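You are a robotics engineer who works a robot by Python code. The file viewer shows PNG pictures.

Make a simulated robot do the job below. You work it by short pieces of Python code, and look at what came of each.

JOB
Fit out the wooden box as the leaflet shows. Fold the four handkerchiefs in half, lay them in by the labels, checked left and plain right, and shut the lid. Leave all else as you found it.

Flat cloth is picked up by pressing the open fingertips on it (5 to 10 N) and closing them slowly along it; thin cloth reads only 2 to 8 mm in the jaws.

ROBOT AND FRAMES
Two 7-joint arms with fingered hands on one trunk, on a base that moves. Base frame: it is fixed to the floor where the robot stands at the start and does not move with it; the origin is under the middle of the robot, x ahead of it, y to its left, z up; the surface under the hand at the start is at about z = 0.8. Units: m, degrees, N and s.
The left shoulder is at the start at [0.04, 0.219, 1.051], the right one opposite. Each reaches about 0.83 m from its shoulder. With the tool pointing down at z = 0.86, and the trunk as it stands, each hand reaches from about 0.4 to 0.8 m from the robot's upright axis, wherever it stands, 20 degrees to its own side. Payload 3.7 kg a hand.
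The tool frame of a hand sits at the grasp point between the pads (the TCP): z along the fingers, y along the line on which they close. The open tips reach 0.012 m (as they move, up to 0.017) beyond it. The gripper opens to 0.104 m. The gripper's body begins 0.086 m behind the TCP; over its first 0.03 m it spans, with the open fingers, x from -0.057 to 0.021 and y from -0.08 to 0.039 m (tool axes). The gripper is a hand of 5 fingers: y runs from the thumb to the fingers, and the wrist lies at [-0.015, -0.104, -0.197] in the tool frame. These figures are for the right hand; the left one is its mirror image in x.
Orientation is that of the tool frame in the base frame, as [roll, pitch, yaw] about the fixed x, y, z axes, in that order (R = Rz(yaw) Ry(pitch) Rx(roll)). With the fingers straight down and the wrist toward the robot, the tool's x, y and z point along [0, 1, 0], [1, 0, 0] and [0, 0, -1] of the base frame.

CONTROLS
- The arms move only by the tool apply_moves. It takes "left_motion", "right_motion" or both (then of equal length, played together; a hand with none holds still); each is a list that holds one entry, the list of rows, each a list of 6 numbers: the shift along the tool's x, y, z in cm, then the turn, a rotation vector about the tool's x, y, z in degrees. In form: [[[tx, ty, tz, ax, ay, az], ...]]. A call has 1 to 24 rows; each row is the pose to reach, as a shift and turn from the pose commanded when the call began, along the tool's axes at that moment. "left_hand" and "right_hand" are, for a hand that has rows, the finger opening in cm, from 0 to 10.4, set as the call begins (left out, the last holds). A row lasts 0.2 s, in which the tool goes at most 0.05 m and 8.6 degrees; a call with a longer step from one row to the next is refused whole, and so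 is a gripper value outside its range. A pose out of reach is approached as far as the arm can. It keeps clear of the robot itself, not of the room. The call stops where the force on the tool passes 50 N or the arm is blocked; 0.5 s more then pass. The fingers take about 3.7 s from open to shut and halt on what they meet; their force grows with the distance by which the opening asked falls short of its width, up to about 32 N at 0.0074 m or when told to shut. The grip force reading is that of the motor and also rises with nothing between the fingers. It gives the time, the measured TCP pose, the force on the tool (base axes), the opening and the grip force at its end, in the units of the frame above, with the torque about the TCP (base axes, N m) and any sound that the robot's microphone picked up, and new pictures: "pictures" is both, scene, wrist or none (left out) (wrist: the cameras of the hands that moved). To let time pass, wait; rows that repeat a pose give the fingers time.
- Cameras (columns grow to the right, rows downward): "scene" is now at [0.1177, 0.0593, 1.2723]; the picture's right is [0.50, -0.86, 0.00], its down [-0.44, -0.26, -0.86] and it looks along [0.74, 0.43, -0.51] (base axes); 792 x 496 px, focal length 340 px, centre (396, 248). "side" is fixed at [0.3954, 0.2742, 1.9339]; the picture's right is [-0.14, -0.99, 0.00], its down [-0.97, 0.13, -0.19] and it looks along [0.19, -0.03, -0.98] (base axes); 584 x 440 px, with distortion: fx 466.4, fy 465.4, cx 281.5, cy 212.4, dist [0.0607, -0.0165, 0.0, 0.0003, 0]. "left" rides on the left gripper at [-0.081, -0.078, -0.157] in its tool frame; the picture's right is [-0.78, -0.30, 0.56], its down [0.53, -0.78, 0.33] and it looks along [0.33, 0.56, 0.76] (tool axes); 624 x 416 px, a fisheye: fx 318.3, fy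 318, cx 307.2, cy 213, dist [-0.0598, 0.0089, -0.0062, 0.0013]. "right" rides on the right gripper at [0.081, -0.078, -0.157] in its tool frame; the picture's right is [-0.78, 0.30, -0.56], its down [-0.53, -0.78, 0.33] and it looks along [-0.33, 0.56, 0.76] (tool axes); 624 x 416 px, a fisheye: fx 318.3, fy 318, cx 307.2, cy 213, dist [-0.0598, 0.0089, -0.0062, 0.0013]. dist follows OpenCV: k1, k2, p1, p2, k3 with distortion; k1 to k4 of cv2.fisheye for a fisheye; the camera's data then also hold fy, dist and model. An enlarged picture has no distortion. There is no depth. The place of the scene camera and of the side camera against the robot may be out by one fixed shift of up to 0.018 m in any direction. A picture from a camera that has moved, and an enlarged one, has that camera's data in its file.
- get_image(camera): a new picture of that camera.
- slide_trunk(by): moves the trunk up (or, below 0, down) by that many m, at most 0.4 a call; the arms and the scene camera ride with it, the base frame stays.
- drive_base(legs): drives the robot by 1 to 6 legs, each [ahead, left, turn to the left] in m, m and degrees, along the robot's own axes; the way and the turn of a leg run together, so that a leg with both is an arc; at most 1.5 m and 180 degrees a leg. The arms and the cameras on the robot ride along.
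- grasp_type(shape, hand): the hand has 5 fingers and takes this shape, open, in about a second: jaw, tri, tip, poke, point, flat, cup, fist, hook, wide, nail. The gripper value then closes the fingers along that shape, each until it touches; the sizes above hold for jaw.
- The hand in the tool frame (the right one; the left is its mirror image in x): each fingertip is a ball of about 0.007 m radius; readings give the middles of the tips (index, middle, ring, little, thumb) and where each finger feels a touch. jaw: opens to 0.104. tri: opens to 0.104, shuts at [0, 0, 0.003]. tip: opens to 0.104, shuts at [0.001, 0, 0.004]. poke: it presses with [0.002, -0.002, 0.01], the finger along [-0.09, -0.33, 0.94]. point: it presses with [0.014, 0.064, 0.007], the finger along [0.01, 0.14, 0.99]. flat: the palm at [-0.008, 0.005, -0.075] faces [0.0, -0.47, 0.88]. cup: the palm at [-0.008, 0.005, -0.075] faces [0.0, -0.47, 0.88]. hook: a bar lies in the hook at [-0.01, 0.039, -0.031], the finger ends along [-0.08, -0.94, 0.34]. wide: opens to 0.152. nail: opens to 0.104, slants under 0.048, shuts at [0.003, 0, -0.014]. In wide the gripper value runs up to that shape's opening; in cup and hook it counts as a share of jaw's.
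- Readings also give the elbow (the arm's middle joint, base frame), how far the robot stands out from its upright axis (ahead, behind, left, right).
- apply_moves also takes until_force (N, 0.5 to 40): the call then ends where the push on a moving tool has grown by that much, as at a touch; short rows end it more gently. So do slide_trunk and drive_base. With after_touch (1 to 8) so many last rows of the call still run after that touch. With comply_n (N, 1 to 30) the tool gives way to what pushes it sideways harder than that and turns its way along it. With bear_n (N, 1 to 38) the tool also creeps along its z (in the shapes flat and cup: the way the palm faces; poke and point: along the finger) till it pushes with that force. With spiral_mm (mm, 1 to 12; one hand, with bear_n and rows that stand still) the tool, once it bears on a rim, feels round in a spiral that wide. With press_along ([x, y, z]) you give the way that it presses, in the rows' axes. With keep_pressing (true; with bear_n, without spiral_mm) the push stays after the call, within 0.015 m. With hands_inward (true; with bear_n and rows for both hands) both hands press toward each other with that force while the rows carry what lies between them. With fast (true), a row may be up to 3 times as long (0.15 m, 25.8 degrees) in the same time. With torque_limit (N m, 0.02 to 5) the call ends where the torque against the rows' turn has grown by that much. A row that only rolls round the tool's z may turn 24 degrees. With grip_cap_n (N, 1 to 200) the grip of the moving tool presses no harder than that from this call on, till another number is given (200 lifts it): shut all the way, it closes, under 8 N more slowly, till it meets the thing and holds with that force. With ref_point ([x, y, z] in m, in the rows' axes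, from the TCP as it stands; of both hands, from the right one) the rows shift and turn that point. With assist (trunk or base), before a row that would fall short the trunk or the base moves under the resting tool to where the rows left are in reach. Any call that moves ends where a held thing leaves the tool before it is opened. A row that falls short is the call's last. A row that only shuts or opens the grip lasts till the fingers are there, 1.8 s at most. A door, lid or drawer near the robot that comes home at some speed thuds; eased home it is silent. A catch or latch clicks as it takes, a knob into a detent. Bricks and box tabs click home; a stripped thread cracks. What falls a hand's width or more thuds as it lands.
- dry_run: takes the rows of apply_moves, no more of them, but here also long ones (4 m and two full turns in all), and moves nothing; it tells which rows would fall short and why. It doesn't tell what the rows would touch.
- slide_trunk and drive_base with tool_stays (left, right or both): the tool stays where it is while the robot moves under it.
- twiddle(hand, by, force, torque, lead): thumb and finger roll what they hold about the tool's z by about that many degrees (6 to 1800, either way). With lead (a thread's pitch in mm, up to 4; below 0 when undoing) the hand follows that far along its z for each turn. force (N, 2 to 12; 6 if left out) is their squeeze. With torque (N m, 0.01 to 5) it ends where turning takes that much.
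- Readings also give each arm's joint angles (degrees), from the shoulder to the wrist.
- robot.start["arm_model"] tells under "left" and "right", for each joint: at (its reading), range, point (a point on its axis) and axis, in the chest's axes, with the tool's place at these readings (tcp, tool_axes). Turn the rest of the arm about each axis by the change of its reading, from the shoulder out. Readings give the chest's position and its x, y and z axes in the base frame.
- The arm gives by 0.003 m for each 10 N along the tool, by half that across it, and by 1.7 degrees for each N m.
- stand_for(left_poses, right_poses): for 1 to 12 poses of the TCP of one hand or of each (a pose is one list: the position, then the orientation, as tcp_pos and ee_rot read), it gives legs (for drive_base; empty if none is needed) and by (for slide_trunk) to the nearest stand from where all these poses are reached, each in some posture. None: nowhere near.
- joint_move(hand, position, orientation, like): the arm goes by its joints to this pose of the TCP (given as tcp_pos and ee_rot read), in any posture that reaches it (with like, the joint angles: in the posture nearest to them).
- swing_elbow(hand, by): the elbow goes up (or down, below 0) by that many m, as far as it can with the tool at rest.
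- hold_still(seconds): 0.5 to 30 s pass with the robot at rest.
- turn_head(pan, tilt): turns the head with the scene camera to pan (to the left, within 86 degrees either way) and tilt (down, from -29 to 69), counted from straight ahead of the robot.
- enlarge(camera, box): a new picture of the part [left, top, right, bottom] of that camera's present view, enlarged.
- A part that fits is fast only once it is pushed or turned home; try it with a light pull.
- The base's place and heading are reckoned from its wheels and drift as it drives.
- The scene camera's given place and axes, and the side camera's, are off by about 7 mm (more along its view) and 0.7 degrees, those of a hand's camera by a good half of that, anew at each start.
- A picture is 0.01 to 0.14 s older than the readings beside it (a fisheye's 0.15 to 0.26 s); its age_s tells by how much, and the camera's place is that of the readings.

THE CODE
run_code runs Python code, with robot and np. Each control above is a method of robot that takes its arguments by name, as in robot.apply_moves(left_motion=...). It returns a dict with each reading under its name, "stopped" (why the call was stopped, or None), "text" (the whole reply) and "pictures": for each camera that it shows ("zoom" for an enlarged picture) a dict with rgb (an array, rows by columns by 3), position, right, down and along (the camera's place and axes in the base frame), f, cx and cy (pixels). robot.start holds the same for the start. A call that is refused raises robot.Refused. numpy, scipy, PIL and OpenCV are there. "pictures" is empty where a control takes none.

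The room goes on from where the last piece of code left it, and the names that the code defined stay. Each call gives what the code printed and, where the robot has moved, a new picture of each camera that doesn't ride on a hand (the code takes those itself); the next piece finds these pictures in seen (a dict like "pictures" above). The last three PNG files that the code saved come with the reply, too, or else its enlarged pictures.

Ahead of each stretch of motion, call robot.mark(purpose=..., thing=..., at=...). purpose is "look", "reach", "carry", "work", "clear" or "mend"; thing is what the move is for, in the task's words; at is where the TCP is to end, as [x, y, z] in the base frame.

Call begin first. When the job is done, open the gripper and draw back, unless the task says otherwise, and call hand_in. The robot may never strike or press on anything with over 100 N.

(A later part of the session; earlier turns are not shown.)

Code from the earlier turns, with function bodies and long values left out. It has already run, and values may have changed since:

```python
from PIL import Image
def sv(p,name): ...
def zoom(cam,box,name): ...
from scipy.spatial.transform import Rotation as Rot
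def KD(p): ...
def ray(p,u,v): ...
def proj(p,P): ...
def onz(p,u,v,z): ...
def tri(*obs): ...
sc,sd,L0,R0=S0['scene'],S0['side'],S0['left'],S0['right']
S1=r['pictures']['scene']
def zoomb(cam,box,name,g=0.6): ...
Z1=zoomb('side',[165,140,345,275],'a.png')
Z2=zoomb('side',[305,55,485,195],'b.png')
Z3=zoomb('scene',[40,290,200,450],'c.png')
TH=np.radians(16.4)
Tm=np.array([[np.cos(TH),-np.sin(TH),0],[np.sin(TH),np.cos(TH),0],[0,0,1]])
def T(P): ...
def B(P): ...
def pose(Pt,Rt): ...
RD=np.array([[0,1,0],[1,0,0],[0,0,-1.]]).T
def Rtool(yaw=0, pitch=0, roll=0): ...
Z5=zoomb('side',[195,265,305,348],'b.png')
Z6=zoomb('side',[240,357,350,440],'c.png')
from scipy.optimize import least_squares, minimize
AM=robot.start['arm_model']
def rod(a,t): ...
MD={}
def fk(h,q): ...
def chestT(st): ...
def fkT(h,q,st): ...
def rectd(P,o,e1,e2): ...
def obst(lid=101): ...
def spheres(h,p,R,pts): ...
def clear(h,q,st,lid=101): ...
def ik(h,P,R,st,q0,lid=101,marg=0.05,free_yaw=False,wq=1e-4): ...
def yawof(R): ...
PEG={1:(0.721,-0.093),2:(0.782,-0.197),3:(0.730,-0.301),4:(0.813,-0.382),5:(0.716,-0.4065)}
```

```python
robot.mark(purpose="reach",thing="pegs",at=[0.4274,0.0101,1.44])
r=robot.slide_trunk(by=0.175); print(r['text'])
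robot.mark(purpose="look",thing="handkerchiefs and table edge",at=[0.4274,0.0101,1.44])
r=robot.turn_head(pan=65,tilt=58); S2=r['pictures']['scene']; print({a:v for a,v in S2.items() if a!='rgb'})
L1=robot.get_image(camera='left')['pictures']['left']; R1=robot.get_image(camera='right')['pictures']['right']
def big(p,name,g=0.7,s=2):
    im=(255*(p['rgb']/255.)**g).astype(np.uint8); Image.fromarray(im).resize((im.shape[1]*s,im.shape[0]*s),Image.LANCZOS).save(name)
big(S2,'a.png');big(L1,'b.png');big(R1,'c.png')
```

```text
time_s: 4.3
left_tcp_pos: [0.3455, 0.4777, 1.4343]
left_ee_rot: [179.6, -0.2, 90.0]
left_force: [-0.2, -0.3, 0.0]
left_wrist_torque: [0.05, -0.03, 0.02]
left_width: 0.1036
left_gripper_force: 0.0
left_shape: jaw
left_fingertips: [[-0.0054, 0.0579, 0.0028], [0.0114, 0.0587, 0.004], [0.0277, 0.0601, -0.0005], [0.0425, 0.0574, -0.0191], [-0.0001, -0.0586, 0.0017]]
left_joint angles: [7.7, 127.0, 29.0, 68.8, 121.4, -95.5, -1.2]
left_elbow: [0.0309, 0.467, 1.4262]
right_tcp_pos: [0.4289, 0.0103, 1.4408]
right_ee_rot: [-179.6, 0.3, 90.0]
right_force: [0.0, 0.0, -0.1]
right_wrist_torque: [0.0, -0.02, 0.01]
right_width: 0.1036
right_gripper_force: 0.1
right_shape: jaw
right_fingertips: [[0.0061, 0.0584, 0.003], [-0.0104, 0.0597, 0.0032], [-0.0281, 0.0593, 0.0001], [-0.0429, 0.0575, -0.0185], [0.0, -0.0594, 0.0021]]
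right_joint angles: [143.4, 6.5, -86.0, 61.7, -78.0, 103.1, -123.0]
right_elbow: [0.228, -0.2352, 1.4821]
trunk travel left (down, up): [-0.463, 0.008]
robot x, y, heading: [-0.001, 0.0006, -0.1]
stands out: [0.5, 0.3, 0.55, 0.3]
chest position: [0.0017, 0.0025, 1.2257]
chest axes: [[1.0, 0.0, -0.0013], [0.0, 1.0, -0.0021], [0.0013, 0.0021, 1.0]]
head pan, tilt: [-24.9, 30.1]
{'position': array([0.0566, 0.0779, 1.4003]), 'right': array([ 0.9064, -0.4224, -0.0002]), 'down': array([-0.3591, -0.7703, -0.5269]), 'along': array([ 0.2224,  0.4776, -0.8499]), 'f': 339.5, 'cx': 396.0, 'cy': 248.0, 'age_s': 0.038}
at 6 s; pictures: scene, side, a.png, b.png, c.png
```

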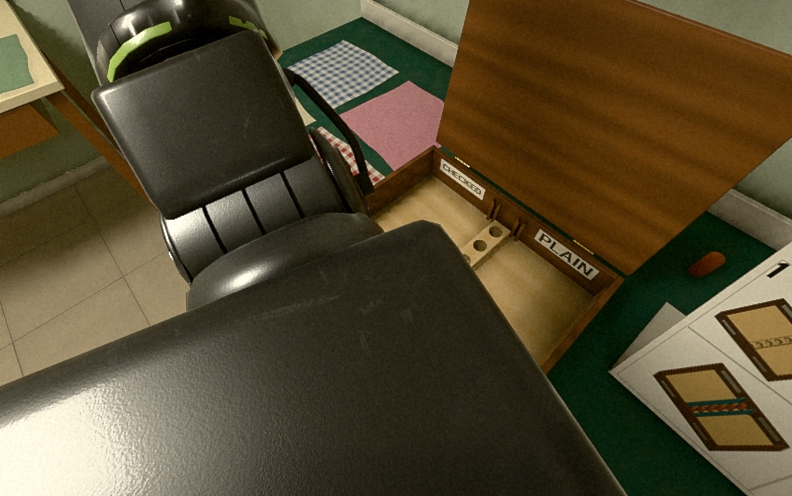

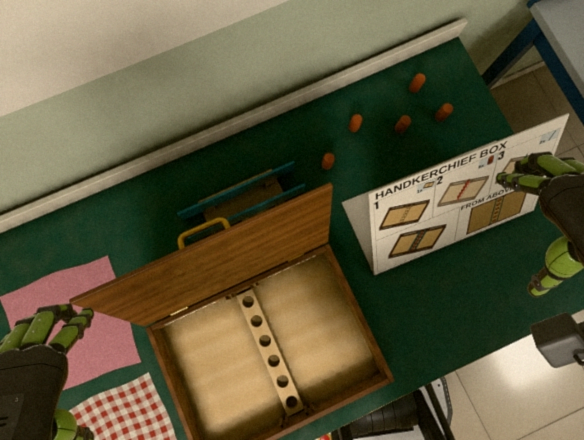

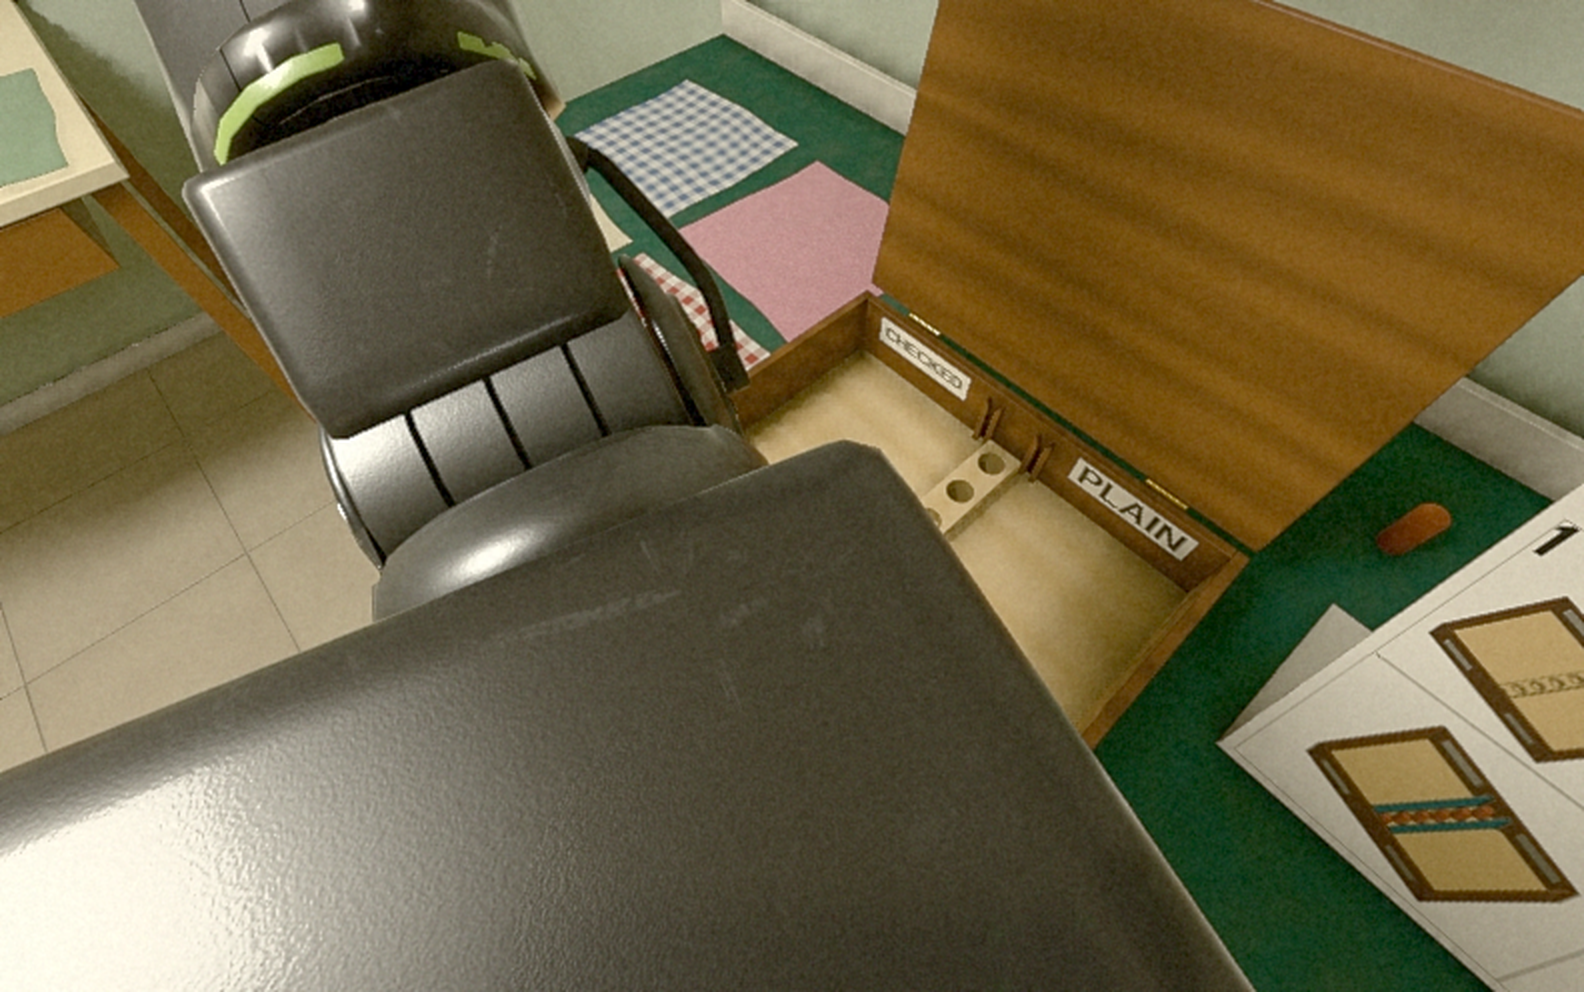

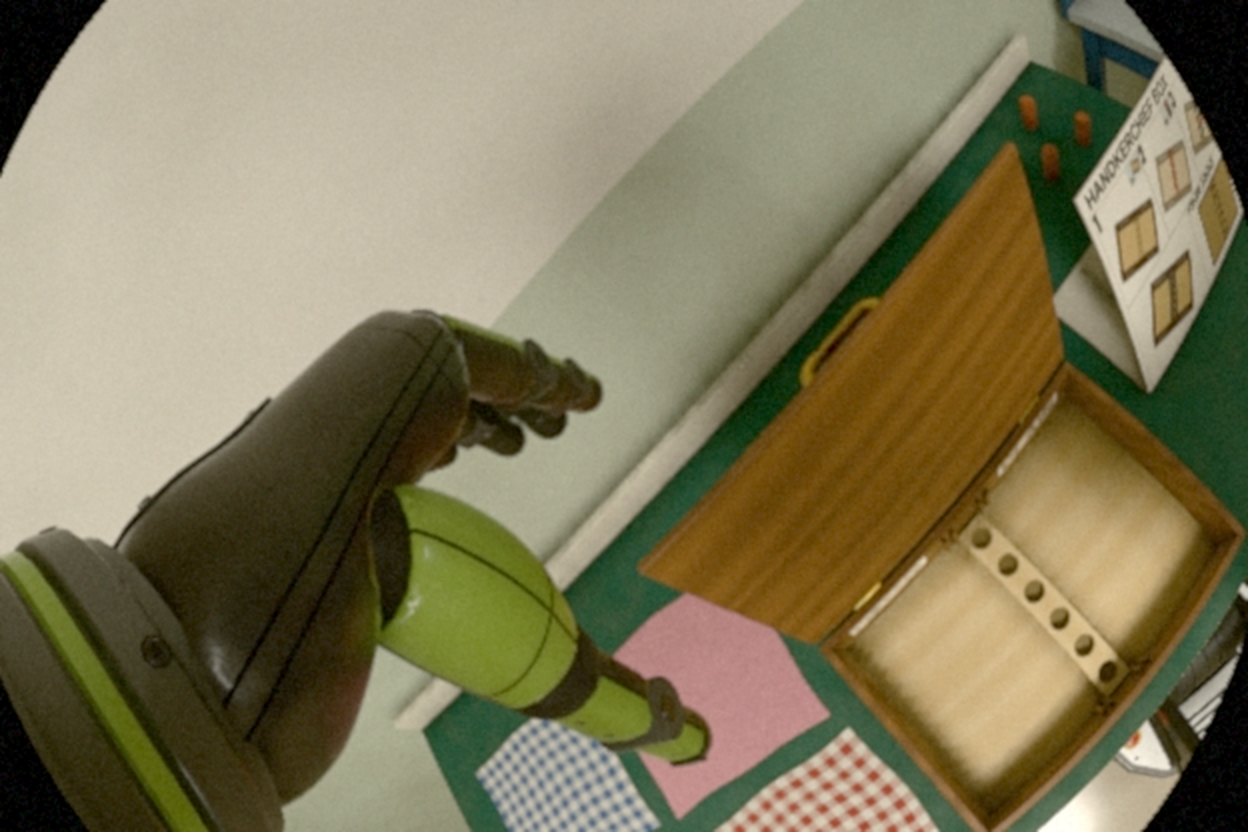

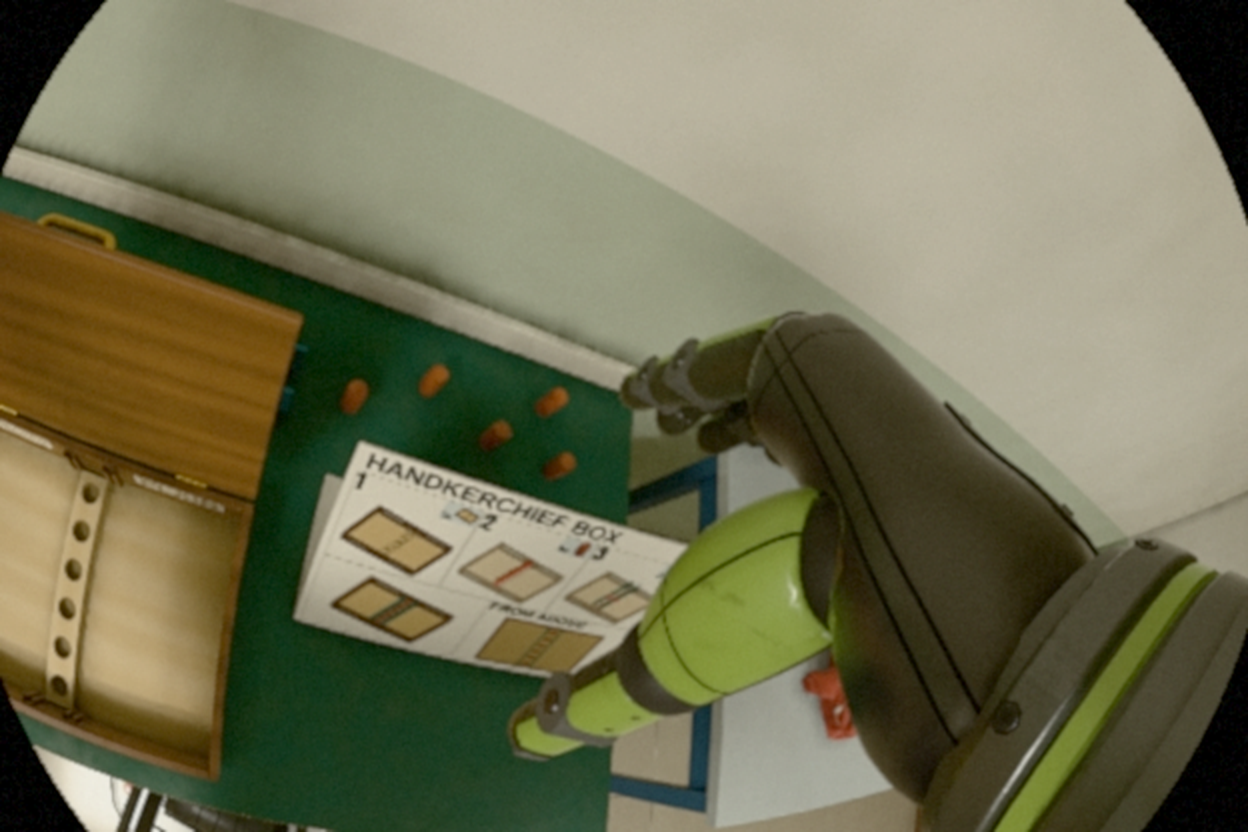

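```python
Z4=zoomb('side',[310,350,470,440],'a.png',0.5)
Z7=zoomb('left',[520,280,624,416],'b.png',0.5)
Z8=zoomb('right',[10,350,160,416],'c.png',0.5)
```

```text
at 6 s; pictures: a.png, b.png, c.png
```

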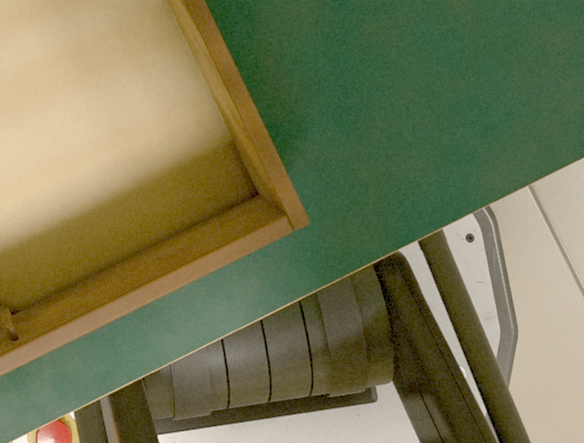

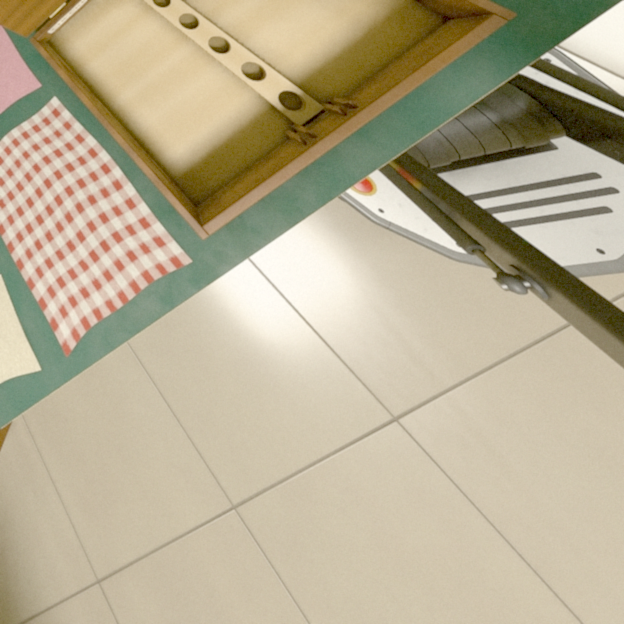

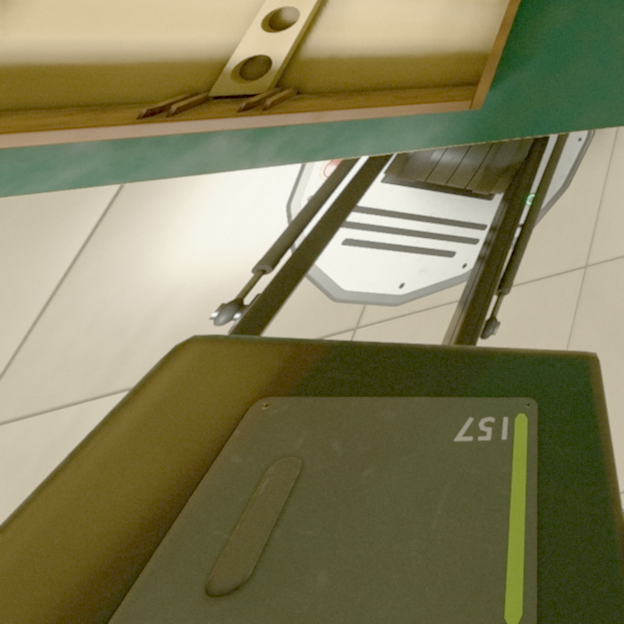

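```python
for Z in (Z7,Z8): print({a:v for a,v in Z.items() if a!='rgb'})
print('spring end L',tri((Z7,513,284),(Z8,222,316)))
print('spring body end L',tri((Z7,476,250),(Z8,261,271)))
print('estop',tri((Z7,362,186),(Z8,333,168),(Z4,55,433)))
print('screw',tri((Z7,600,251),(Z8,402,286)))
print('cyl corner',tri((Z7,556,146),(Z8,493,197),(Z4,377,394)))
def onax(p,u,v,ax,val):
    o,d=ray(p,u,v); return o+d*(val-o[ax])/d[ax]
for x in (0.08,0.1,0.12): print(x,'chest bottom',onax(Z8,195,337,0,x),onax(Z8,597,353,0,x))
for z in (0.15,0.2,0.25): print(z,'base outline',[onz(Z8,*uv,z).round(3)[:2] for uv in ((288,218),(330,301),(397,306),(470,283),(575,175),(594,132))])
print('leg L',onax(Z7,622,345,1,0.14),onax(Z7,400,158,1,0.14))
```

```text
{'position': array([0.2676, 0.3952, 1.5921]), 'right': array([-0.2931, -0.7737, -0.5617]), 'down': array([-0.7745,  0.5366, -0.3349]), 'along': array([ 0.5605,  0.3368, -0.7565]), 'f': 332.0, 'cx': -88.1, 'cy': -88.1, 'age_s': 0.179}
{'position': array([0.3525, 0.0927, 1.5979]), 'right': array([ 0.2996, -0.7734,  0.5587]), 'down': array([-0.7803, -0.5356, -0.323 ]), 'along': array([ 0.549 , -0.3392, -0.7639]), 'f': 383.0, 'cx': 821.4, 'cy': -197.7, 'age_s': 0.21}
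spring end L (array([-0.1397,  0.1701,  0.5452]), array([0.001, 0.001]))
spring body end L (array([-0.1144,  0.1679,  0.5085]), array([0.0015, 0.0015]))
estop (array([-0.0758,  0.1939,  0.2605]), array([0.0099, 0.0046, 0.0145]))
screw (array([-0.2357, -0.0371,  0.2293]), array([0.0014, 0.0014]))
cyl corner (array([-0.0718, -0.0974,  0.2854]), array([0.0081, 0.0021, 0.0102]))
0.08 chest bottom [0.08   0.1398 1.035 ] [ 0.08   -0.1462  1.0315]
0.1 chest bottom [0.1    0.1363 1.0763] [ 0.1    -0.1287  1.0731]
0.12 chest bottom [0.12   0.1329 1.1176] [ 0.12   -0.1111  1.1147]
0.15 base outline [array([-0.195,  0.212]), array([-0.296,  0.059]), array([-0.296, -0.057]), array([-0.255, -0.167]), array([-0.053, -0.273]), array([ 0.036, -0.267])]
0.2 base outline [array([-0.176,  0.208]), array([-0.273,  0.06 ]), array([-0.273, -0.052]), array([-0.234, -0.158]), array([-0.039, -0.26 ]), array([ 0.047, -0.254])]
0.25 base outline [array([-0.157,  0.204]), array([-0.251,  0.061]), array([-0.251, -0.046]), array([-0.213, -0.149]), array([-0.025, -0.247]), array([ 0.058, -0.242])]
leg L [-0.177   0.14    0.6032] [-0.014   0.14    0.4327]
at 6 s; pictures: none, as the robot has not moved
```

```python
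Z9=zoomb('left',[570,370,624,416],'a.png',0.5); print({a:v for a,v in Z9.items() if a!='rgb'})
Z10=zoomb('left',[490,30,624,200],'b.png',0.5)
r=robot.dry_run(right_motion=[[[0,0,10,0,0,0],[-10,10,20,0,0,0]]]); print(r.keys()); print(r['text'])
```

```text
{'position': array([0.2676, 0.3952, 1.5921]), 'right': array([-0.2931, -0.7737, -0.5617]), 'down': array([-0.7745,  0.5366, -0.3349]), 'along': array([ 0.5605,  0.3368, -0.7565]), 'f': 477.7, 'cx': -400.5, 'cy': -400.5, 'age_s': 0.179}
dict_keys(['stopped', 'text', 'every row is in reach', 'right fingertips at the last pose, as now bent (base frame)', 'pictures'])
every row is in reach
right fingertips at the last pose, as now bent (base frame): [[0.584, -0.086, 1.238], [0.585, -0.103, 1.238], [0.585, -0.12, 1.242], [0.583, -0.135, 1.261], [0.467, -0.092, 1.24]]
at 6 s; pictures: scene, side, a.png, b.png
```

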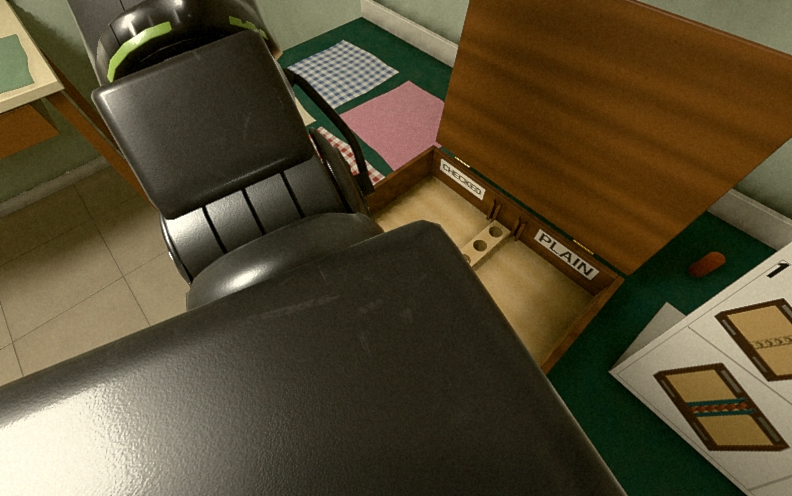

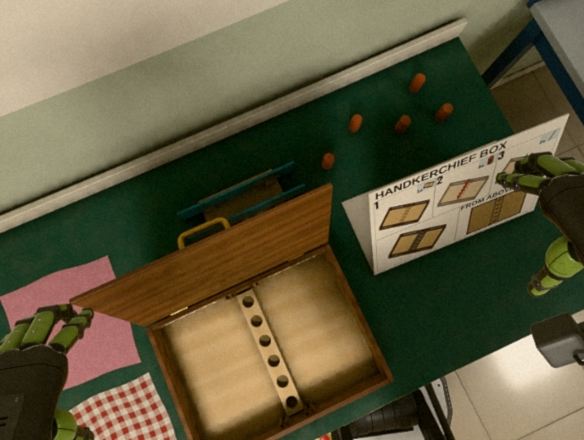

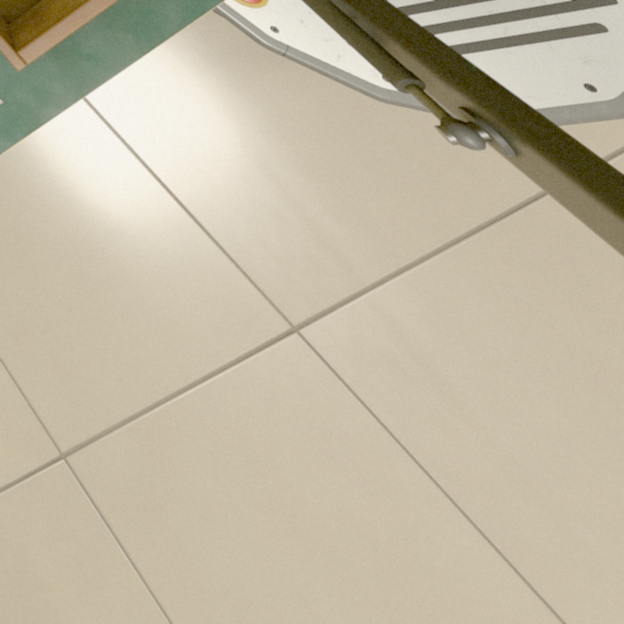

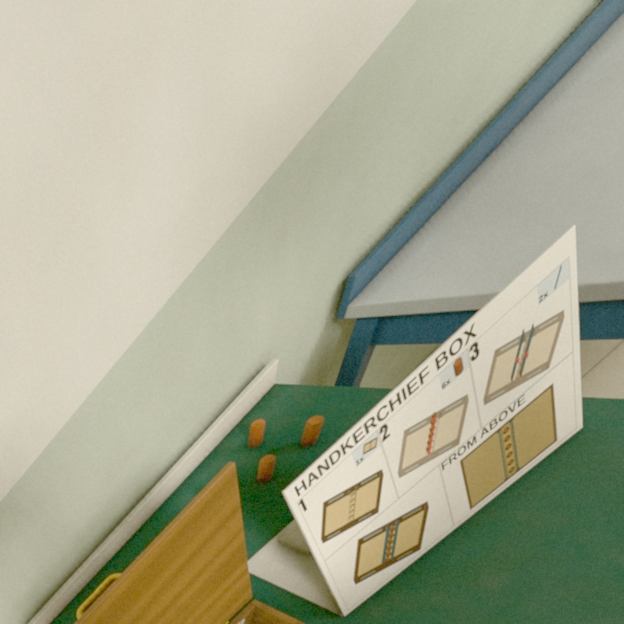

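```python
robot.mark(purpose="reach",thing="pegs",at=[0.4289,0.0103,1.4408])
r=robot.grasp_type(shape='tri',hand='right'); print(r['right_fingertips'],r['right_width'])
R2=robot.get_image(camera='right')['pictures']['right']; big(R2,'a.png')
for n,(Z,u,v) in dict(h1=(Z5,282,197),h2=(Z5,326.5,298),h3=(Z5,372,402),h4=(Z6,179,27),h5=(Z6,226,133),h6=(Z6,273,241)).items(): print(n,T(onz(Z,u,v,0.82)))
print('hole dia',np.linalg.norm(onz(Z5,251,197,0.82)-onz(Z5,313.5,197,0.82)))
print('peg dia',np.linalg.norm(onz(Z2,70,322,0.858)-onz(Z2,103,322,0.858)))
print('ribs back',[T(onz(Z5,u,v,0.875)).round(4) for u,v in ((175,178),(205,166),(304,119),(333,105))])
print('ribs front',[T(onz(Z6,u,v,0.875)).round(4) for u,v in ((220,372),(251,355),(356,307),(388,290))])
print('back wall inner/outer',T(onz(Z5,255,124,0.88)),T(onz(Z5,245,105,0.88)))
big(Z5,'b.png',0.6)
```

```text
[[0.0079, 0.0582, 0.003], [-0.0087, 0.0594, 0.0041], [-0.0253, -0.0075, -0.0502], [-0.037, -0.0091, -0.0561], [0.0, -0.0594, 0.0021]] 0.1022
h1 [0.489  0.2226 0.82  ]
h2 [0.4412 0.2221 0.82  ]
h3 [0.3927 0.2218 0.82  ]
h4 [0.3434 0.222  0.82  ]
h5 [0.2956 0.2214 0.82  ]
h6 [0.2478 0.2211 0.82  ]
hole dia 0.027549836098534473
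peg dia 0.024985702009781282
ribs back [array([0.513 , 0.2569, 0.875 ]), array([0.5124, 0.2435, 0.875 ]), array([0.5132, 0.1978, 0.875 ]), array([0.5135, 0.1843, 0.875 ])]
ribs front [array([0.2219, 0.2573, 0.875 ]), array([0.2227, 0.2434, 0.875 ]), array([0.2218, 0.1977, 0.875 ]), array([0.2224, 0.1833, 0.875 ])]
back wall inner/outer [0.5195 0.2171 0.88  ] [0.5284 0.2178 0.88  ]
at 7 s; pictures: scene, side, a.png, b.png
```

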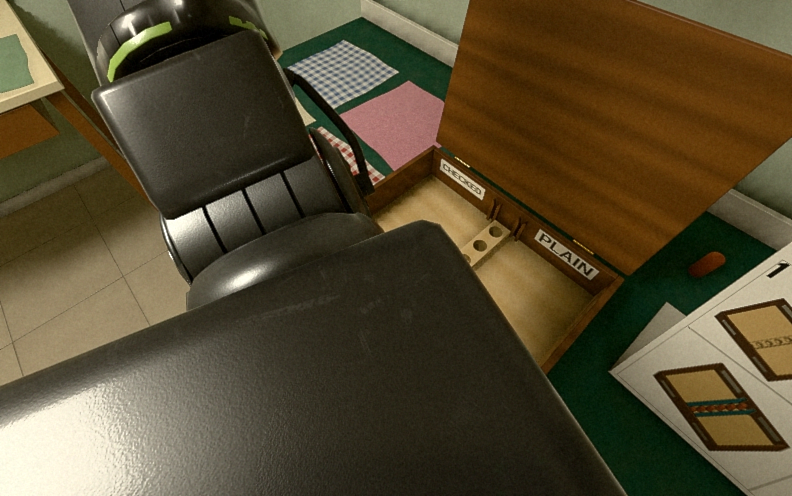

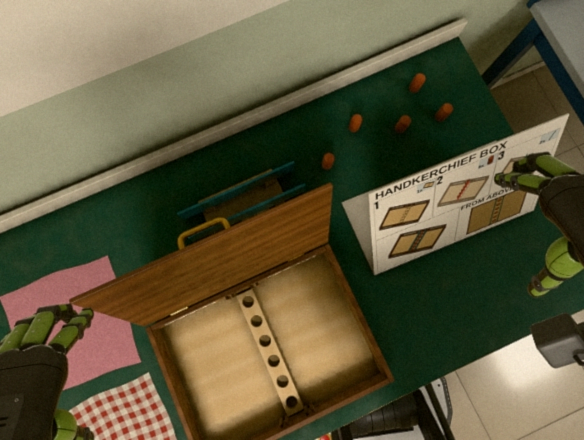

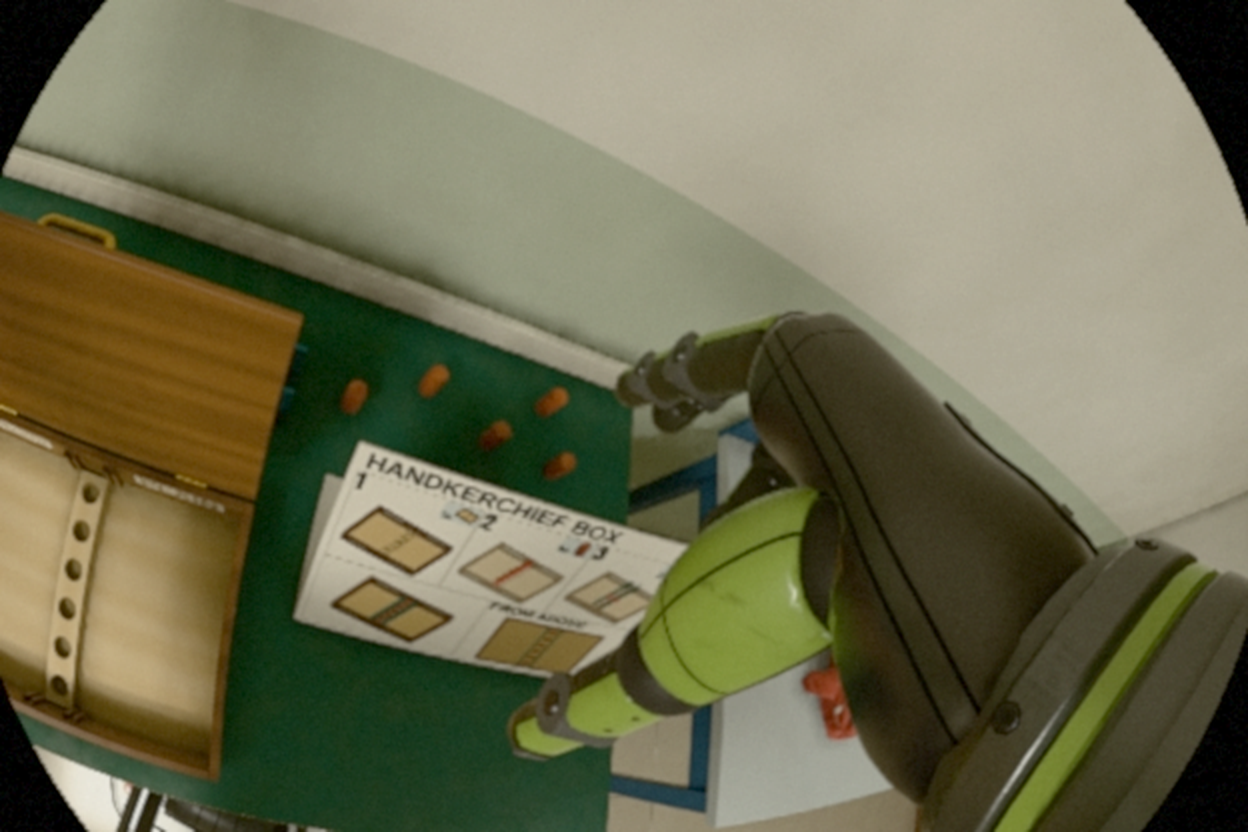

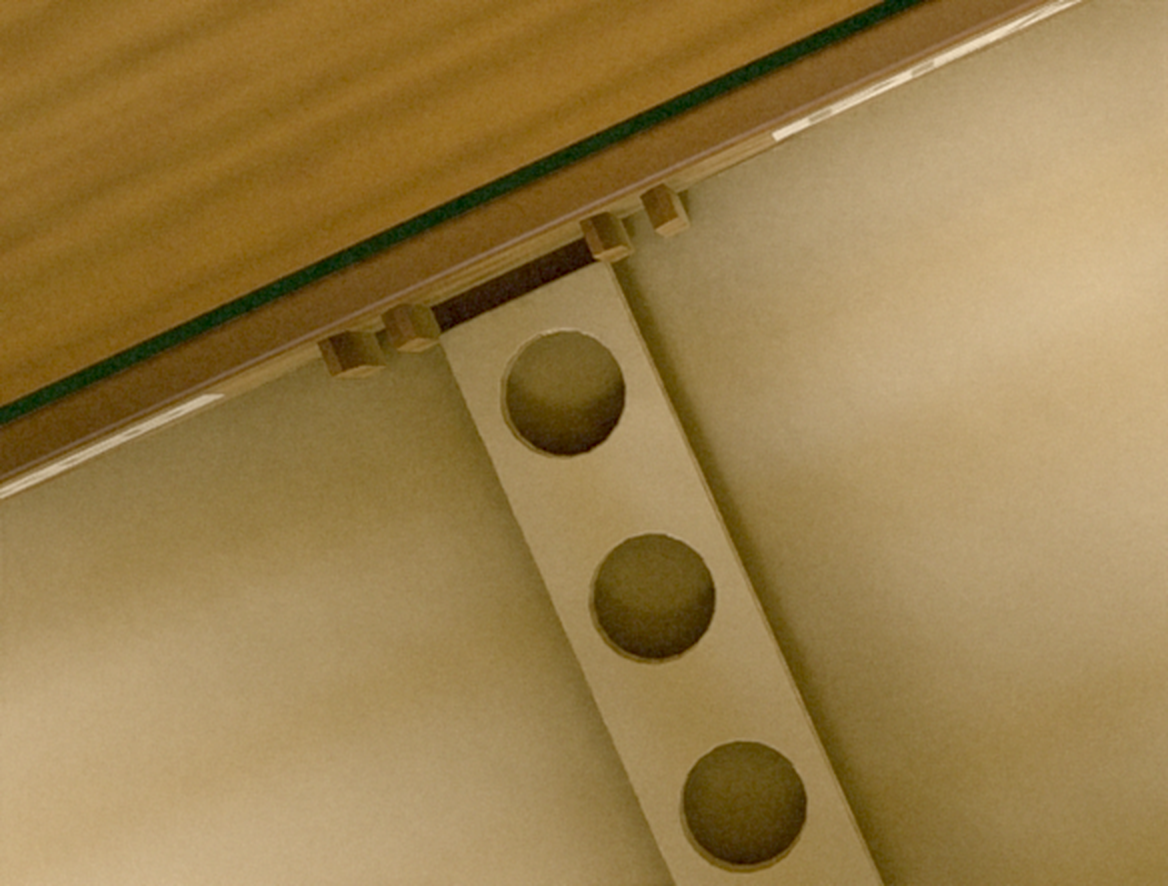

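```python
def chestd(S,st):
    c,C=chestT(st); L=(S-c)@C
    lo=np.array([-0.12,-0.14,-0.175]);hi=np.array([0.1,0.14,0.11])
    return np.linalg.norm(np.maximum(np.maximum(lo-L,L-hi),0),axis=1)
def clear(h,q,st,lid=101):
    p,R,pts=fkT(h,q,st); S,r=spheres(h,p,R,pts)
    d={k:round((rectd(S,*o)-r).min(),3) for k,o in obst(lid).items()}
    d['chest']=round((chestd(S[4:],st)-r[4:]).min(),3); return d
HOLE={i+1:(0.489-0.04824*i,0.2224-0.00026*i) for i in range(6)}
q0=np.array([70,40,-60,40,0,30,0.])
for u0,v0,hd in ((0.08,-0.12,30),(0.05,-0.12,40),(0.10,-0.1,20),(0.13,-0.1,30)):
    st=(u0,v0,hd,1.225); print(st)
    for k,(u,v) in PEG.items():
      for yw,ln in (((60,0),(90,0),(30,0)) if k!=4 else ((0,0),(30,0),(0,25),(-30,25)))+(((0,25),(-30,25)) if k==2 else ()):
        q,e,ea,cl,Rq,pts=ik('right',np.array([u,v,0.845]),Rtool(yw,0,-ln),st,q0)
        if e<0.003: print('  peg',k,yw,ln,q.round(0),cl,pts[3].round(2))
    for k,yw,ln in ((1,90,25),(2,70,0),(4,70,0),(6,70,0),(6,90,0)):
        q,e,ea,cl,Rq,pts=ik('right',np.array([*HOLE[k],0.857]),Rtool(yw,0,-ln),st,q0)
        print('  hole',k,yw,round(e,3),q.round(0),cl,pts[3].round(2))
print(Rtool(90,0,-25))
```

```text
.float64(0.045), 'lid': np.float64(0.227), 'wall': np.float64(0.078), 'chest': np.float64(0.21)} [ 0.52 -0.37  1.22]
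  peg 2 90 0 [  78.   25. -143.   17.    5.   68.   78.] {'leaf': np.float64(0.017), 'lid': np.float64(0.257), 'wall': np.float64(0.076), 'chest': np.float64(0.184)} [ 0.52 -0.31  1.15]
  peg 2 30 0 [  96.   39. -143.   71.   88.  -12.   35.] {'leaf': np.float64(0.036), 'lid': np.float64(0.178), 'wall': np.float64(0.081), 'chest': np.float64(0.214)} [ 0.52 -0.39  1.24]
  peg 2 0 25 [  94.   21. -143.   67.   63.  -55.   82.] {'leaf': np.float64(0.018), 'lid': np.float64(0.125), 'wall': np.float64(0.088), 'chest': np.float64(0.183)} [ 0.53 -0.29  1.23]
  peg 2 -30 25 [  86.   10. -143.   40.   87.  -70.   82.] {'leaf': np.float64(0.019), 'lid': np.float64(0.109), 'wall': np.float64(0.082), 'chest': np.float64(0.161)} [ 0.52 -0.23  1.19]
  peg 3 60 0 [  97.   56. -143.   70.  -13.   27.   99.] {'leaf': np.float64(0.024), 'lid': np.float64(0.308), 'wall': np.float64(0.13), 'chest': np.float64(0.24)} [ 0.48 -0.47  1.23]
  peg 3 90 0 [  90.   46. -143.   48.   -3.   57.   71.] {'leaf': np.float64(0.038), 'lid': np.float64(0.318), 'wall': np.float64(0.125), 'chest': np.float64(0.225)} [ 0.5  -0.42  1.21]
  peg 3 30 0 [ 100.   59. -143.   85.   75.  -12.   33.] {'leaf': np.float64(0.002), 'lid': np.float64(0.252), 'wall': np.float64(0.132), 'chest': np.float64(0.245)} [ 0.47 -0.49  1.24]
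  peg 4 0 0 [  95.   53. -143.   64.   79.  -18.   54.] {'leaf': np.float64(0.03), 'lid': np.float64(0.324), 'wall': np.float64(0.057), 'chest': np.float64(0.235)} [ 0.49 -0.45  1.23]
  peg 4 30 0 [  88.   53. -136.   50.  160.  -24.  -53.] {'leaf': np.float64(0.029), 'lid': np.float64(0.355), 'wall': np.float64(0.05), 'chest': np.float64(0.236)} [ 0.48 -0.46  1.2 ]
  peg 4 0 25 [  94.   43. -143.   66.   55.  -41.   70.] {'leaf': np.float64(0.029), 'lid': np.float64(0.281), 'wall': np.float64(0.057), 'chest': np.float64(0.221)} [ 0.51 -0.41  1.22]
  peg 4 -30 25 [  87.   31. -143.   45.   80.  -58.   74.] {'leaf': np.float64(0.038), 'lid': np.float64(0.262), 'wall': np.float64(0.051), 'chest': np.float64(0.199)} [ 0.53 -0.34  1.2 ]
  peg 5 60 0 [  96.   65. -143.   63.  -10.   38.   88.] {'leaf': np.float64(0.01), 'lid': np.float64(0.41), 'wall': np.float64(0.144), 'chest': np.float64(0.253)} [ 0.45 -0.51  1.22]
  peg 5 90 0 [  85.   53. -143.   38.   -1.   69.   62.] {'leaf': np.float64(0.023), 'lid': np.float64(0.385), 'wall': np.float64(0.139), 'chest': np.float64(0.235)} [ 0.48 -0.46  1.19]
  peg 5 30 0 [ 101.   72. -143.   81.  124.  -14.  -27.] {'leaf': np.float64(-0.014), 'lid': np.float64(0.353), 'wall': np.float64(0.146), 'chest': np.float64(0.261)} [ 0.42 -0.54  1.23]
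  hole 1 90 0.0 [  72.   -3. -103.   79.   33.  -49.   28.] {'leaf': np.float64(0.049), 'lid': np.float64(0.021), 'wall': np.float64(0.379), 'chest': np.float64(0.126)} [ 0.48 -0.16  1.12]
  hole 2 70 0.0 [  72.   -3. -101.   80.   46.  -50.   50.] {'leaf': np.float64(0.049), 'lid': np.float64(0.035), 'wall': np.float64(0.378), 'chest': np.float64(0.127)} [ 0.48 -0.16  1.12]
  hole 4 70 0.0 [ 44.  -8. -80.  90.  20. -73.  39.] {'leaf': np.float64(0.06), 'lid': np.float64(0.129), 'wall': np.float64(0.462), 'chest': np.float64(0.059)} [ 0.4  -0.16  1.  ]
  hole 6 70 0.0 [ 29. -15. -81.  94.   5. -82.  38.] {'leaf': np.float64(0.109), 'lid': np.float64(0.205), 'wall': np.float64(0.541), 'chest': np.float64(0.008)} [ 0.32 -0.15  0.96]
  hole 6 90 0.0 [ 48. -11. -90.  93.  29. -68.  33.] {'leaf': np.float64(0.067), 'lid': np.float64(0.148), 'wall': np.float64(0.461), 'chest': np.float64(0.061)} [ 0.4  -0.14  1.02]
(0.13, -0.1, 30, 1.225)
  peg 1 60 0 [ 100.   51. -143.   92.   77.   -9.   24.] {'leaf': np.float64(0.037), 'lid': np.float64(0.107), 'wall': np.float64(0.139), 'chest': np.float64(0.232)} [ 0.58 -0.37  1.25]
  peg 1 90 0 [  95.   49. -136.   77.  -24.   29.  100.] {'leaf': np.float64(0.063), 'lid': np.float64(0.165), 'wall': np.float64(0.134), 'chest': np.float64(0.229)} [ 0.58 -0.36  1.23]
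  peg 1 30 0 [ 101.   48. -143.  100.   32.  -32.   96.] {'leaf': np.float64(0.012), 'lid': np.float64(0.06), 'wall': np.float64(0.141), 'chest': np.float64(0.227)} [ 0.58 -0.36  1.25]
  peg 2 60 0 [  99.   59. -143.   77.  -25.   18.  117.] {'leaf': np.float64(0.067), 'lid': np.float64(0.227), 'wall': np.float64(0.078), 'chest': np.float64(0.245)} [ 0.56 -0.42  1.24]
  peg 2 90 0 [  82.   57. -118.   58.  -29.   49.   90.] {'leaf': np.float64(0.059), 'lid': np.float64(0.281), 'wall': np.float64(0.073), 'chest': np.float64(0.239)} [ 0.56 -0.4   1.19]
  peg 2 30 0 [ 101.   61. -143.   89.   49.  -18.   67.] {'leaf': np.float64(0.047), 'lid': np.float64(0.178), 'wall': np.float64(0.081), 'chest': np.float64(0.247)} [ 0.55 -0.42  1.24]
  peg 2 0 25 [  98.   39. -143.   87.   52.  -63.   93.] {'leaf': np.float64(0.038), 'lid': np.float64(0.124), 'wall': np.float64(0.088), 'chest': np.float64(0.214)} [ 0.59 -0.31  1.24]
  peg 2 -30 25 [  84.   36. -121.   69.   62.  -84.   96.] {'leaf': np.float64(0.048), 'lid': np.float64(0.133), 'wall': np.float64(0.082), 'chest': np.float64(0.207)} [ 0.59 -0.29  1.19]
  peg 3 60 0 [ 104.   80. -143.   87.  -41.   23.  117.] {'leaf': np.float64(0.025), 'lid': np.float64(0.308), 'wall': np.float64(0.13), 'chest': np.float64(0.27)} [ 0.49 -0.51  1.22]
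  peg 3 90 0 [  94.   72. -135.   70.  -24.   48.   79.] {'leaf': np.float64(0.049), 'lid': np.float64(0.318), 'wall': np.float64(0.125), 'chest': np.float64(0.261)} [ 0.52 -0.47  1.22]
  peg 3 30 0 [ 106.   84. -143.   99.   54.  -20.   42.] {'leaf': np.float64(0.0), 'lid': np.float64(0.252), 'wall': np.float64(0.132), 'chest': np.float64(0.273)} [ 0.47 -0.52  1.22]
  peg 4 0 0 [ 102.   77. -143.   82.   53.  -24.   69.] {'leaf': np.float64(0.035), 'lid': np.float64(0.324), 'wall': np.float64(0.057), 'chest': np.float64(0.266)} [ 0.5  -0.49  1.23]
  peg 4 30 0 [ 100.   76. -143.   71.  141.  -17.  -41.] {'leaf': np.float64(0.043), 'lid': np.float64(0.354), 'wall': np.float64(0.05), 'chest': np.float64(0.266)} [ 0.5  -0.49  1.22]
  peg 4 0 25 [  99.   65. -143.   85.   40.  -50.   78.] {'leaf': np.float64(0.042), 'lid': np.float64(0.281), 'wall': np.float64(0.057), 'chest': np.float64(0.253)} [ 0.54 -0.45  1.23]
  peg 4 -30 25 [  83.   59. -119.   71.   53.  -72.   83.] {'leaf': np.float64(0.048), 'lid': np.float64(0.283), 'wall': np.float64(0.051), 'chest': np.float64(0.242)} [ 0.56 -0.41  1.19]
  peg 5 60 0 [-58. 121. -24.  78.  54.  43.  43.] {'leaf': np.float64(0.044), 'lid': np.float64(0.341), 'wall': np.float64(0.144), 'chest': np.float64(0.246)} [ 0.54 -0.44  1.29]
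  peg 5 90 0 [  97.   78. -143.   61.  -17.   59.   65.] {'leaf': np.float64(0.039), 'lid': np.float64(0.355), 'wall': np.float64(0.139), 'chest': np.float64(0.268)} [ 0.5  -0.5   1.22]
  peg 5 30 0 [-62. 135. -34.  93. 103.  41.  32.] {'leaf': np.float64(0.018), 'lid': np.float64(0.311), 'wall': np.float64(0.146), 'chest': np.float64(0.226)} [ 0.56 -0.38  1.31]
  hole 1 90 0.0 [ 25.  -6. -48.  92.   0. -72. -17.] {'leaf': np.float64(0.049), 'lid': np.float64(0.021), 'wall': np.float64(0.405), 'chest': np.float64(0.025)} [ 0.38 -0.16  0.95]
  hole 2 70 0.0 [  81.    4. -113.   93.   41.  -50.   73.] {'leaf': np.float64(0.05), 'lid': np.float64(0.03), 'wall': np.float64(0.312), 'chest': np.float64(0.148)} [ 0.55 -0.12  1.17]
  hole 4 70 0.0 [ 27.  -6. -65.  99.   4. -83.  30.] {'leaf': np.float64(0.05), 'lid': np.float64(0.129), 'wall': np.float64(0.482), 'chest': np.float64(0.024)} [ 0.38 -0.15  0.95]
  hole 6 70 0.0 [ 27. -12. -80.  99.  -1. -88.  45.] {'leaf': np.float64(0.072), 'lid': np.float64(0.161), 'wall': np.float64(0.504), 'chest': np.float64(0.009)} [ 0.36 -0.13  0.95]
  hole 6 90 0.0 [  72.  -11. -110.  100.   34.  -60.   69.] {'leaf': np.float64(0.048), 'lid': np.float64(0.043), 'wall': np.float64(0.372), 'chest': np.float64(0.056)} [ 0.49 -0.06  1.12]
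[[-0.9063  0.      0.4226]
 [ 0.      1.     -0.    ]
 [-0.4226  0.     -0.9063]]
at 7 s; pictures: none, as the robot has not moved
```

```python
LAST={}
def upd(r):
    LAST.update({k:v for k,v in r.items() if k not in('pictures','text')}); return r
def stand():
    c=T(LAST['chest position']); ax=T(np.array(LAST['chest axes'])[0]); return (c[0],c[1],np.degrees(np.arctan2(ax[1],ax[0])),c[2])
def legto(u,v,hd):
    x,y,h=LAST['robot x, y, heading']; d=B([u,v,0])[:2]-[x,y]; h=np.radians(h)
    d=np.array([[np.cos(h),np.sin(h)],[-np.sin(h),np.cos(h)]])@d
    th=np.radians(hd)+TH-h
    V=np.eye(2) if abs(th)<1e-4 else np.array([[np.sin(th),-(1-np.cos(th))],[1-np.cos(th),np.sin(th)]])/th
    a=np.linalg.solve(V,d); return [float(a[0]),float(a[1]),float(np.degrees(th))]
upd(r)
leg=legto(0.08,-0.13,30); print(leg)
robot.mark(purpose="reach",thing="pegs",at=list(B([0.45,0.09,1.44])))
r=upd(robot.drive_base(legs=[leg])); print(r['text']); print(stand())
r=upd(robot.turn_head(pan=15,tilt=50)); S3=r['pictures']['scene']
R3=robot.get_image(camera='right')['pictures']['right']; big(R3,'a.png')
Z8=zoomb('right',[10,350,160,416],'c.png',0.5)
```

```text
[0.06666373372597642, -0.14334852971119744, 46.49999999999999]
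time_s: 9.9
left_tcp_pos: [0.0286, 0.4824, 1.4346]
left_ee_rot: [179.6, -0.2, 134.0]
left_force: [-0.2, 0.1, -0.1]
left_wrist_torque: [-0.01, -0.03, -0.01]
left_width: 0.1036
left_gripper_force: 0.1
left_shape: jaw
left_fingertips: [[-0.0054, 0.0579, 0.0028], [0.0114, 0.0587, 0.004], [0.0277, 0.0601, -0.0005], [0.0425, 0.0574, -0.0191], [-0.0001, -0.0586, 0.0017]]
left_joint angles: [7.5, 127.1, 29.0, 68.6, 121.4, -95.5, -1.3]
left_elbow: [-0.1891, 0.2551, 1.4258]
right_tcp_pos: [0.4122, 0.2034, 1.4416]
right_ee_rot: [-179.6, 0.4, 133.9]
right_force: [0.1, -0.1, 0.1]
right_wrist_torque: [0.02, 0.02, 0.01]
right_width: 0.1022
right_gripper_force: 0.1
right_shape: tri
right_fingertips: [[0.0079, 0.0582, 0.003], [-0.0087, 0.0594, 0.0041], [-0.0245, -0.0073, -0.0545], [-0.0368, -0.0078, -0.0624], [-0.0006, -0.0598, 0.0019]]
right_joint angles: [143.5, 6.4, -86.0, 61.5, -77.9, 103.1, -123.0]
right_elbow: [0.4391, -0.1128, 1.482]
trunk travel left (down, up): [-0.464, 0.008]
robot x, y, heading: [0.1117, -0.1051, 43.9]
stands out: [0.5, 0.3, 0.55, 0.3]
chest position: [0.1112, -0.0991, 1.2261]
chest axes: [[0.7197, 0.6943, -0.0008], [-0.6943, 0.7197, -0.0026], [-0.0012, 0.0025, 1.0]]
head pan, tilt: [65.0, 58.1]
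(np.float64(0.07869567559572534), np.float64(-0.12646438487784756), np.float64(27.570893707408825), np.float64(1.2261))
at 12 s; pictures: scene, side, a.png, c.png
```

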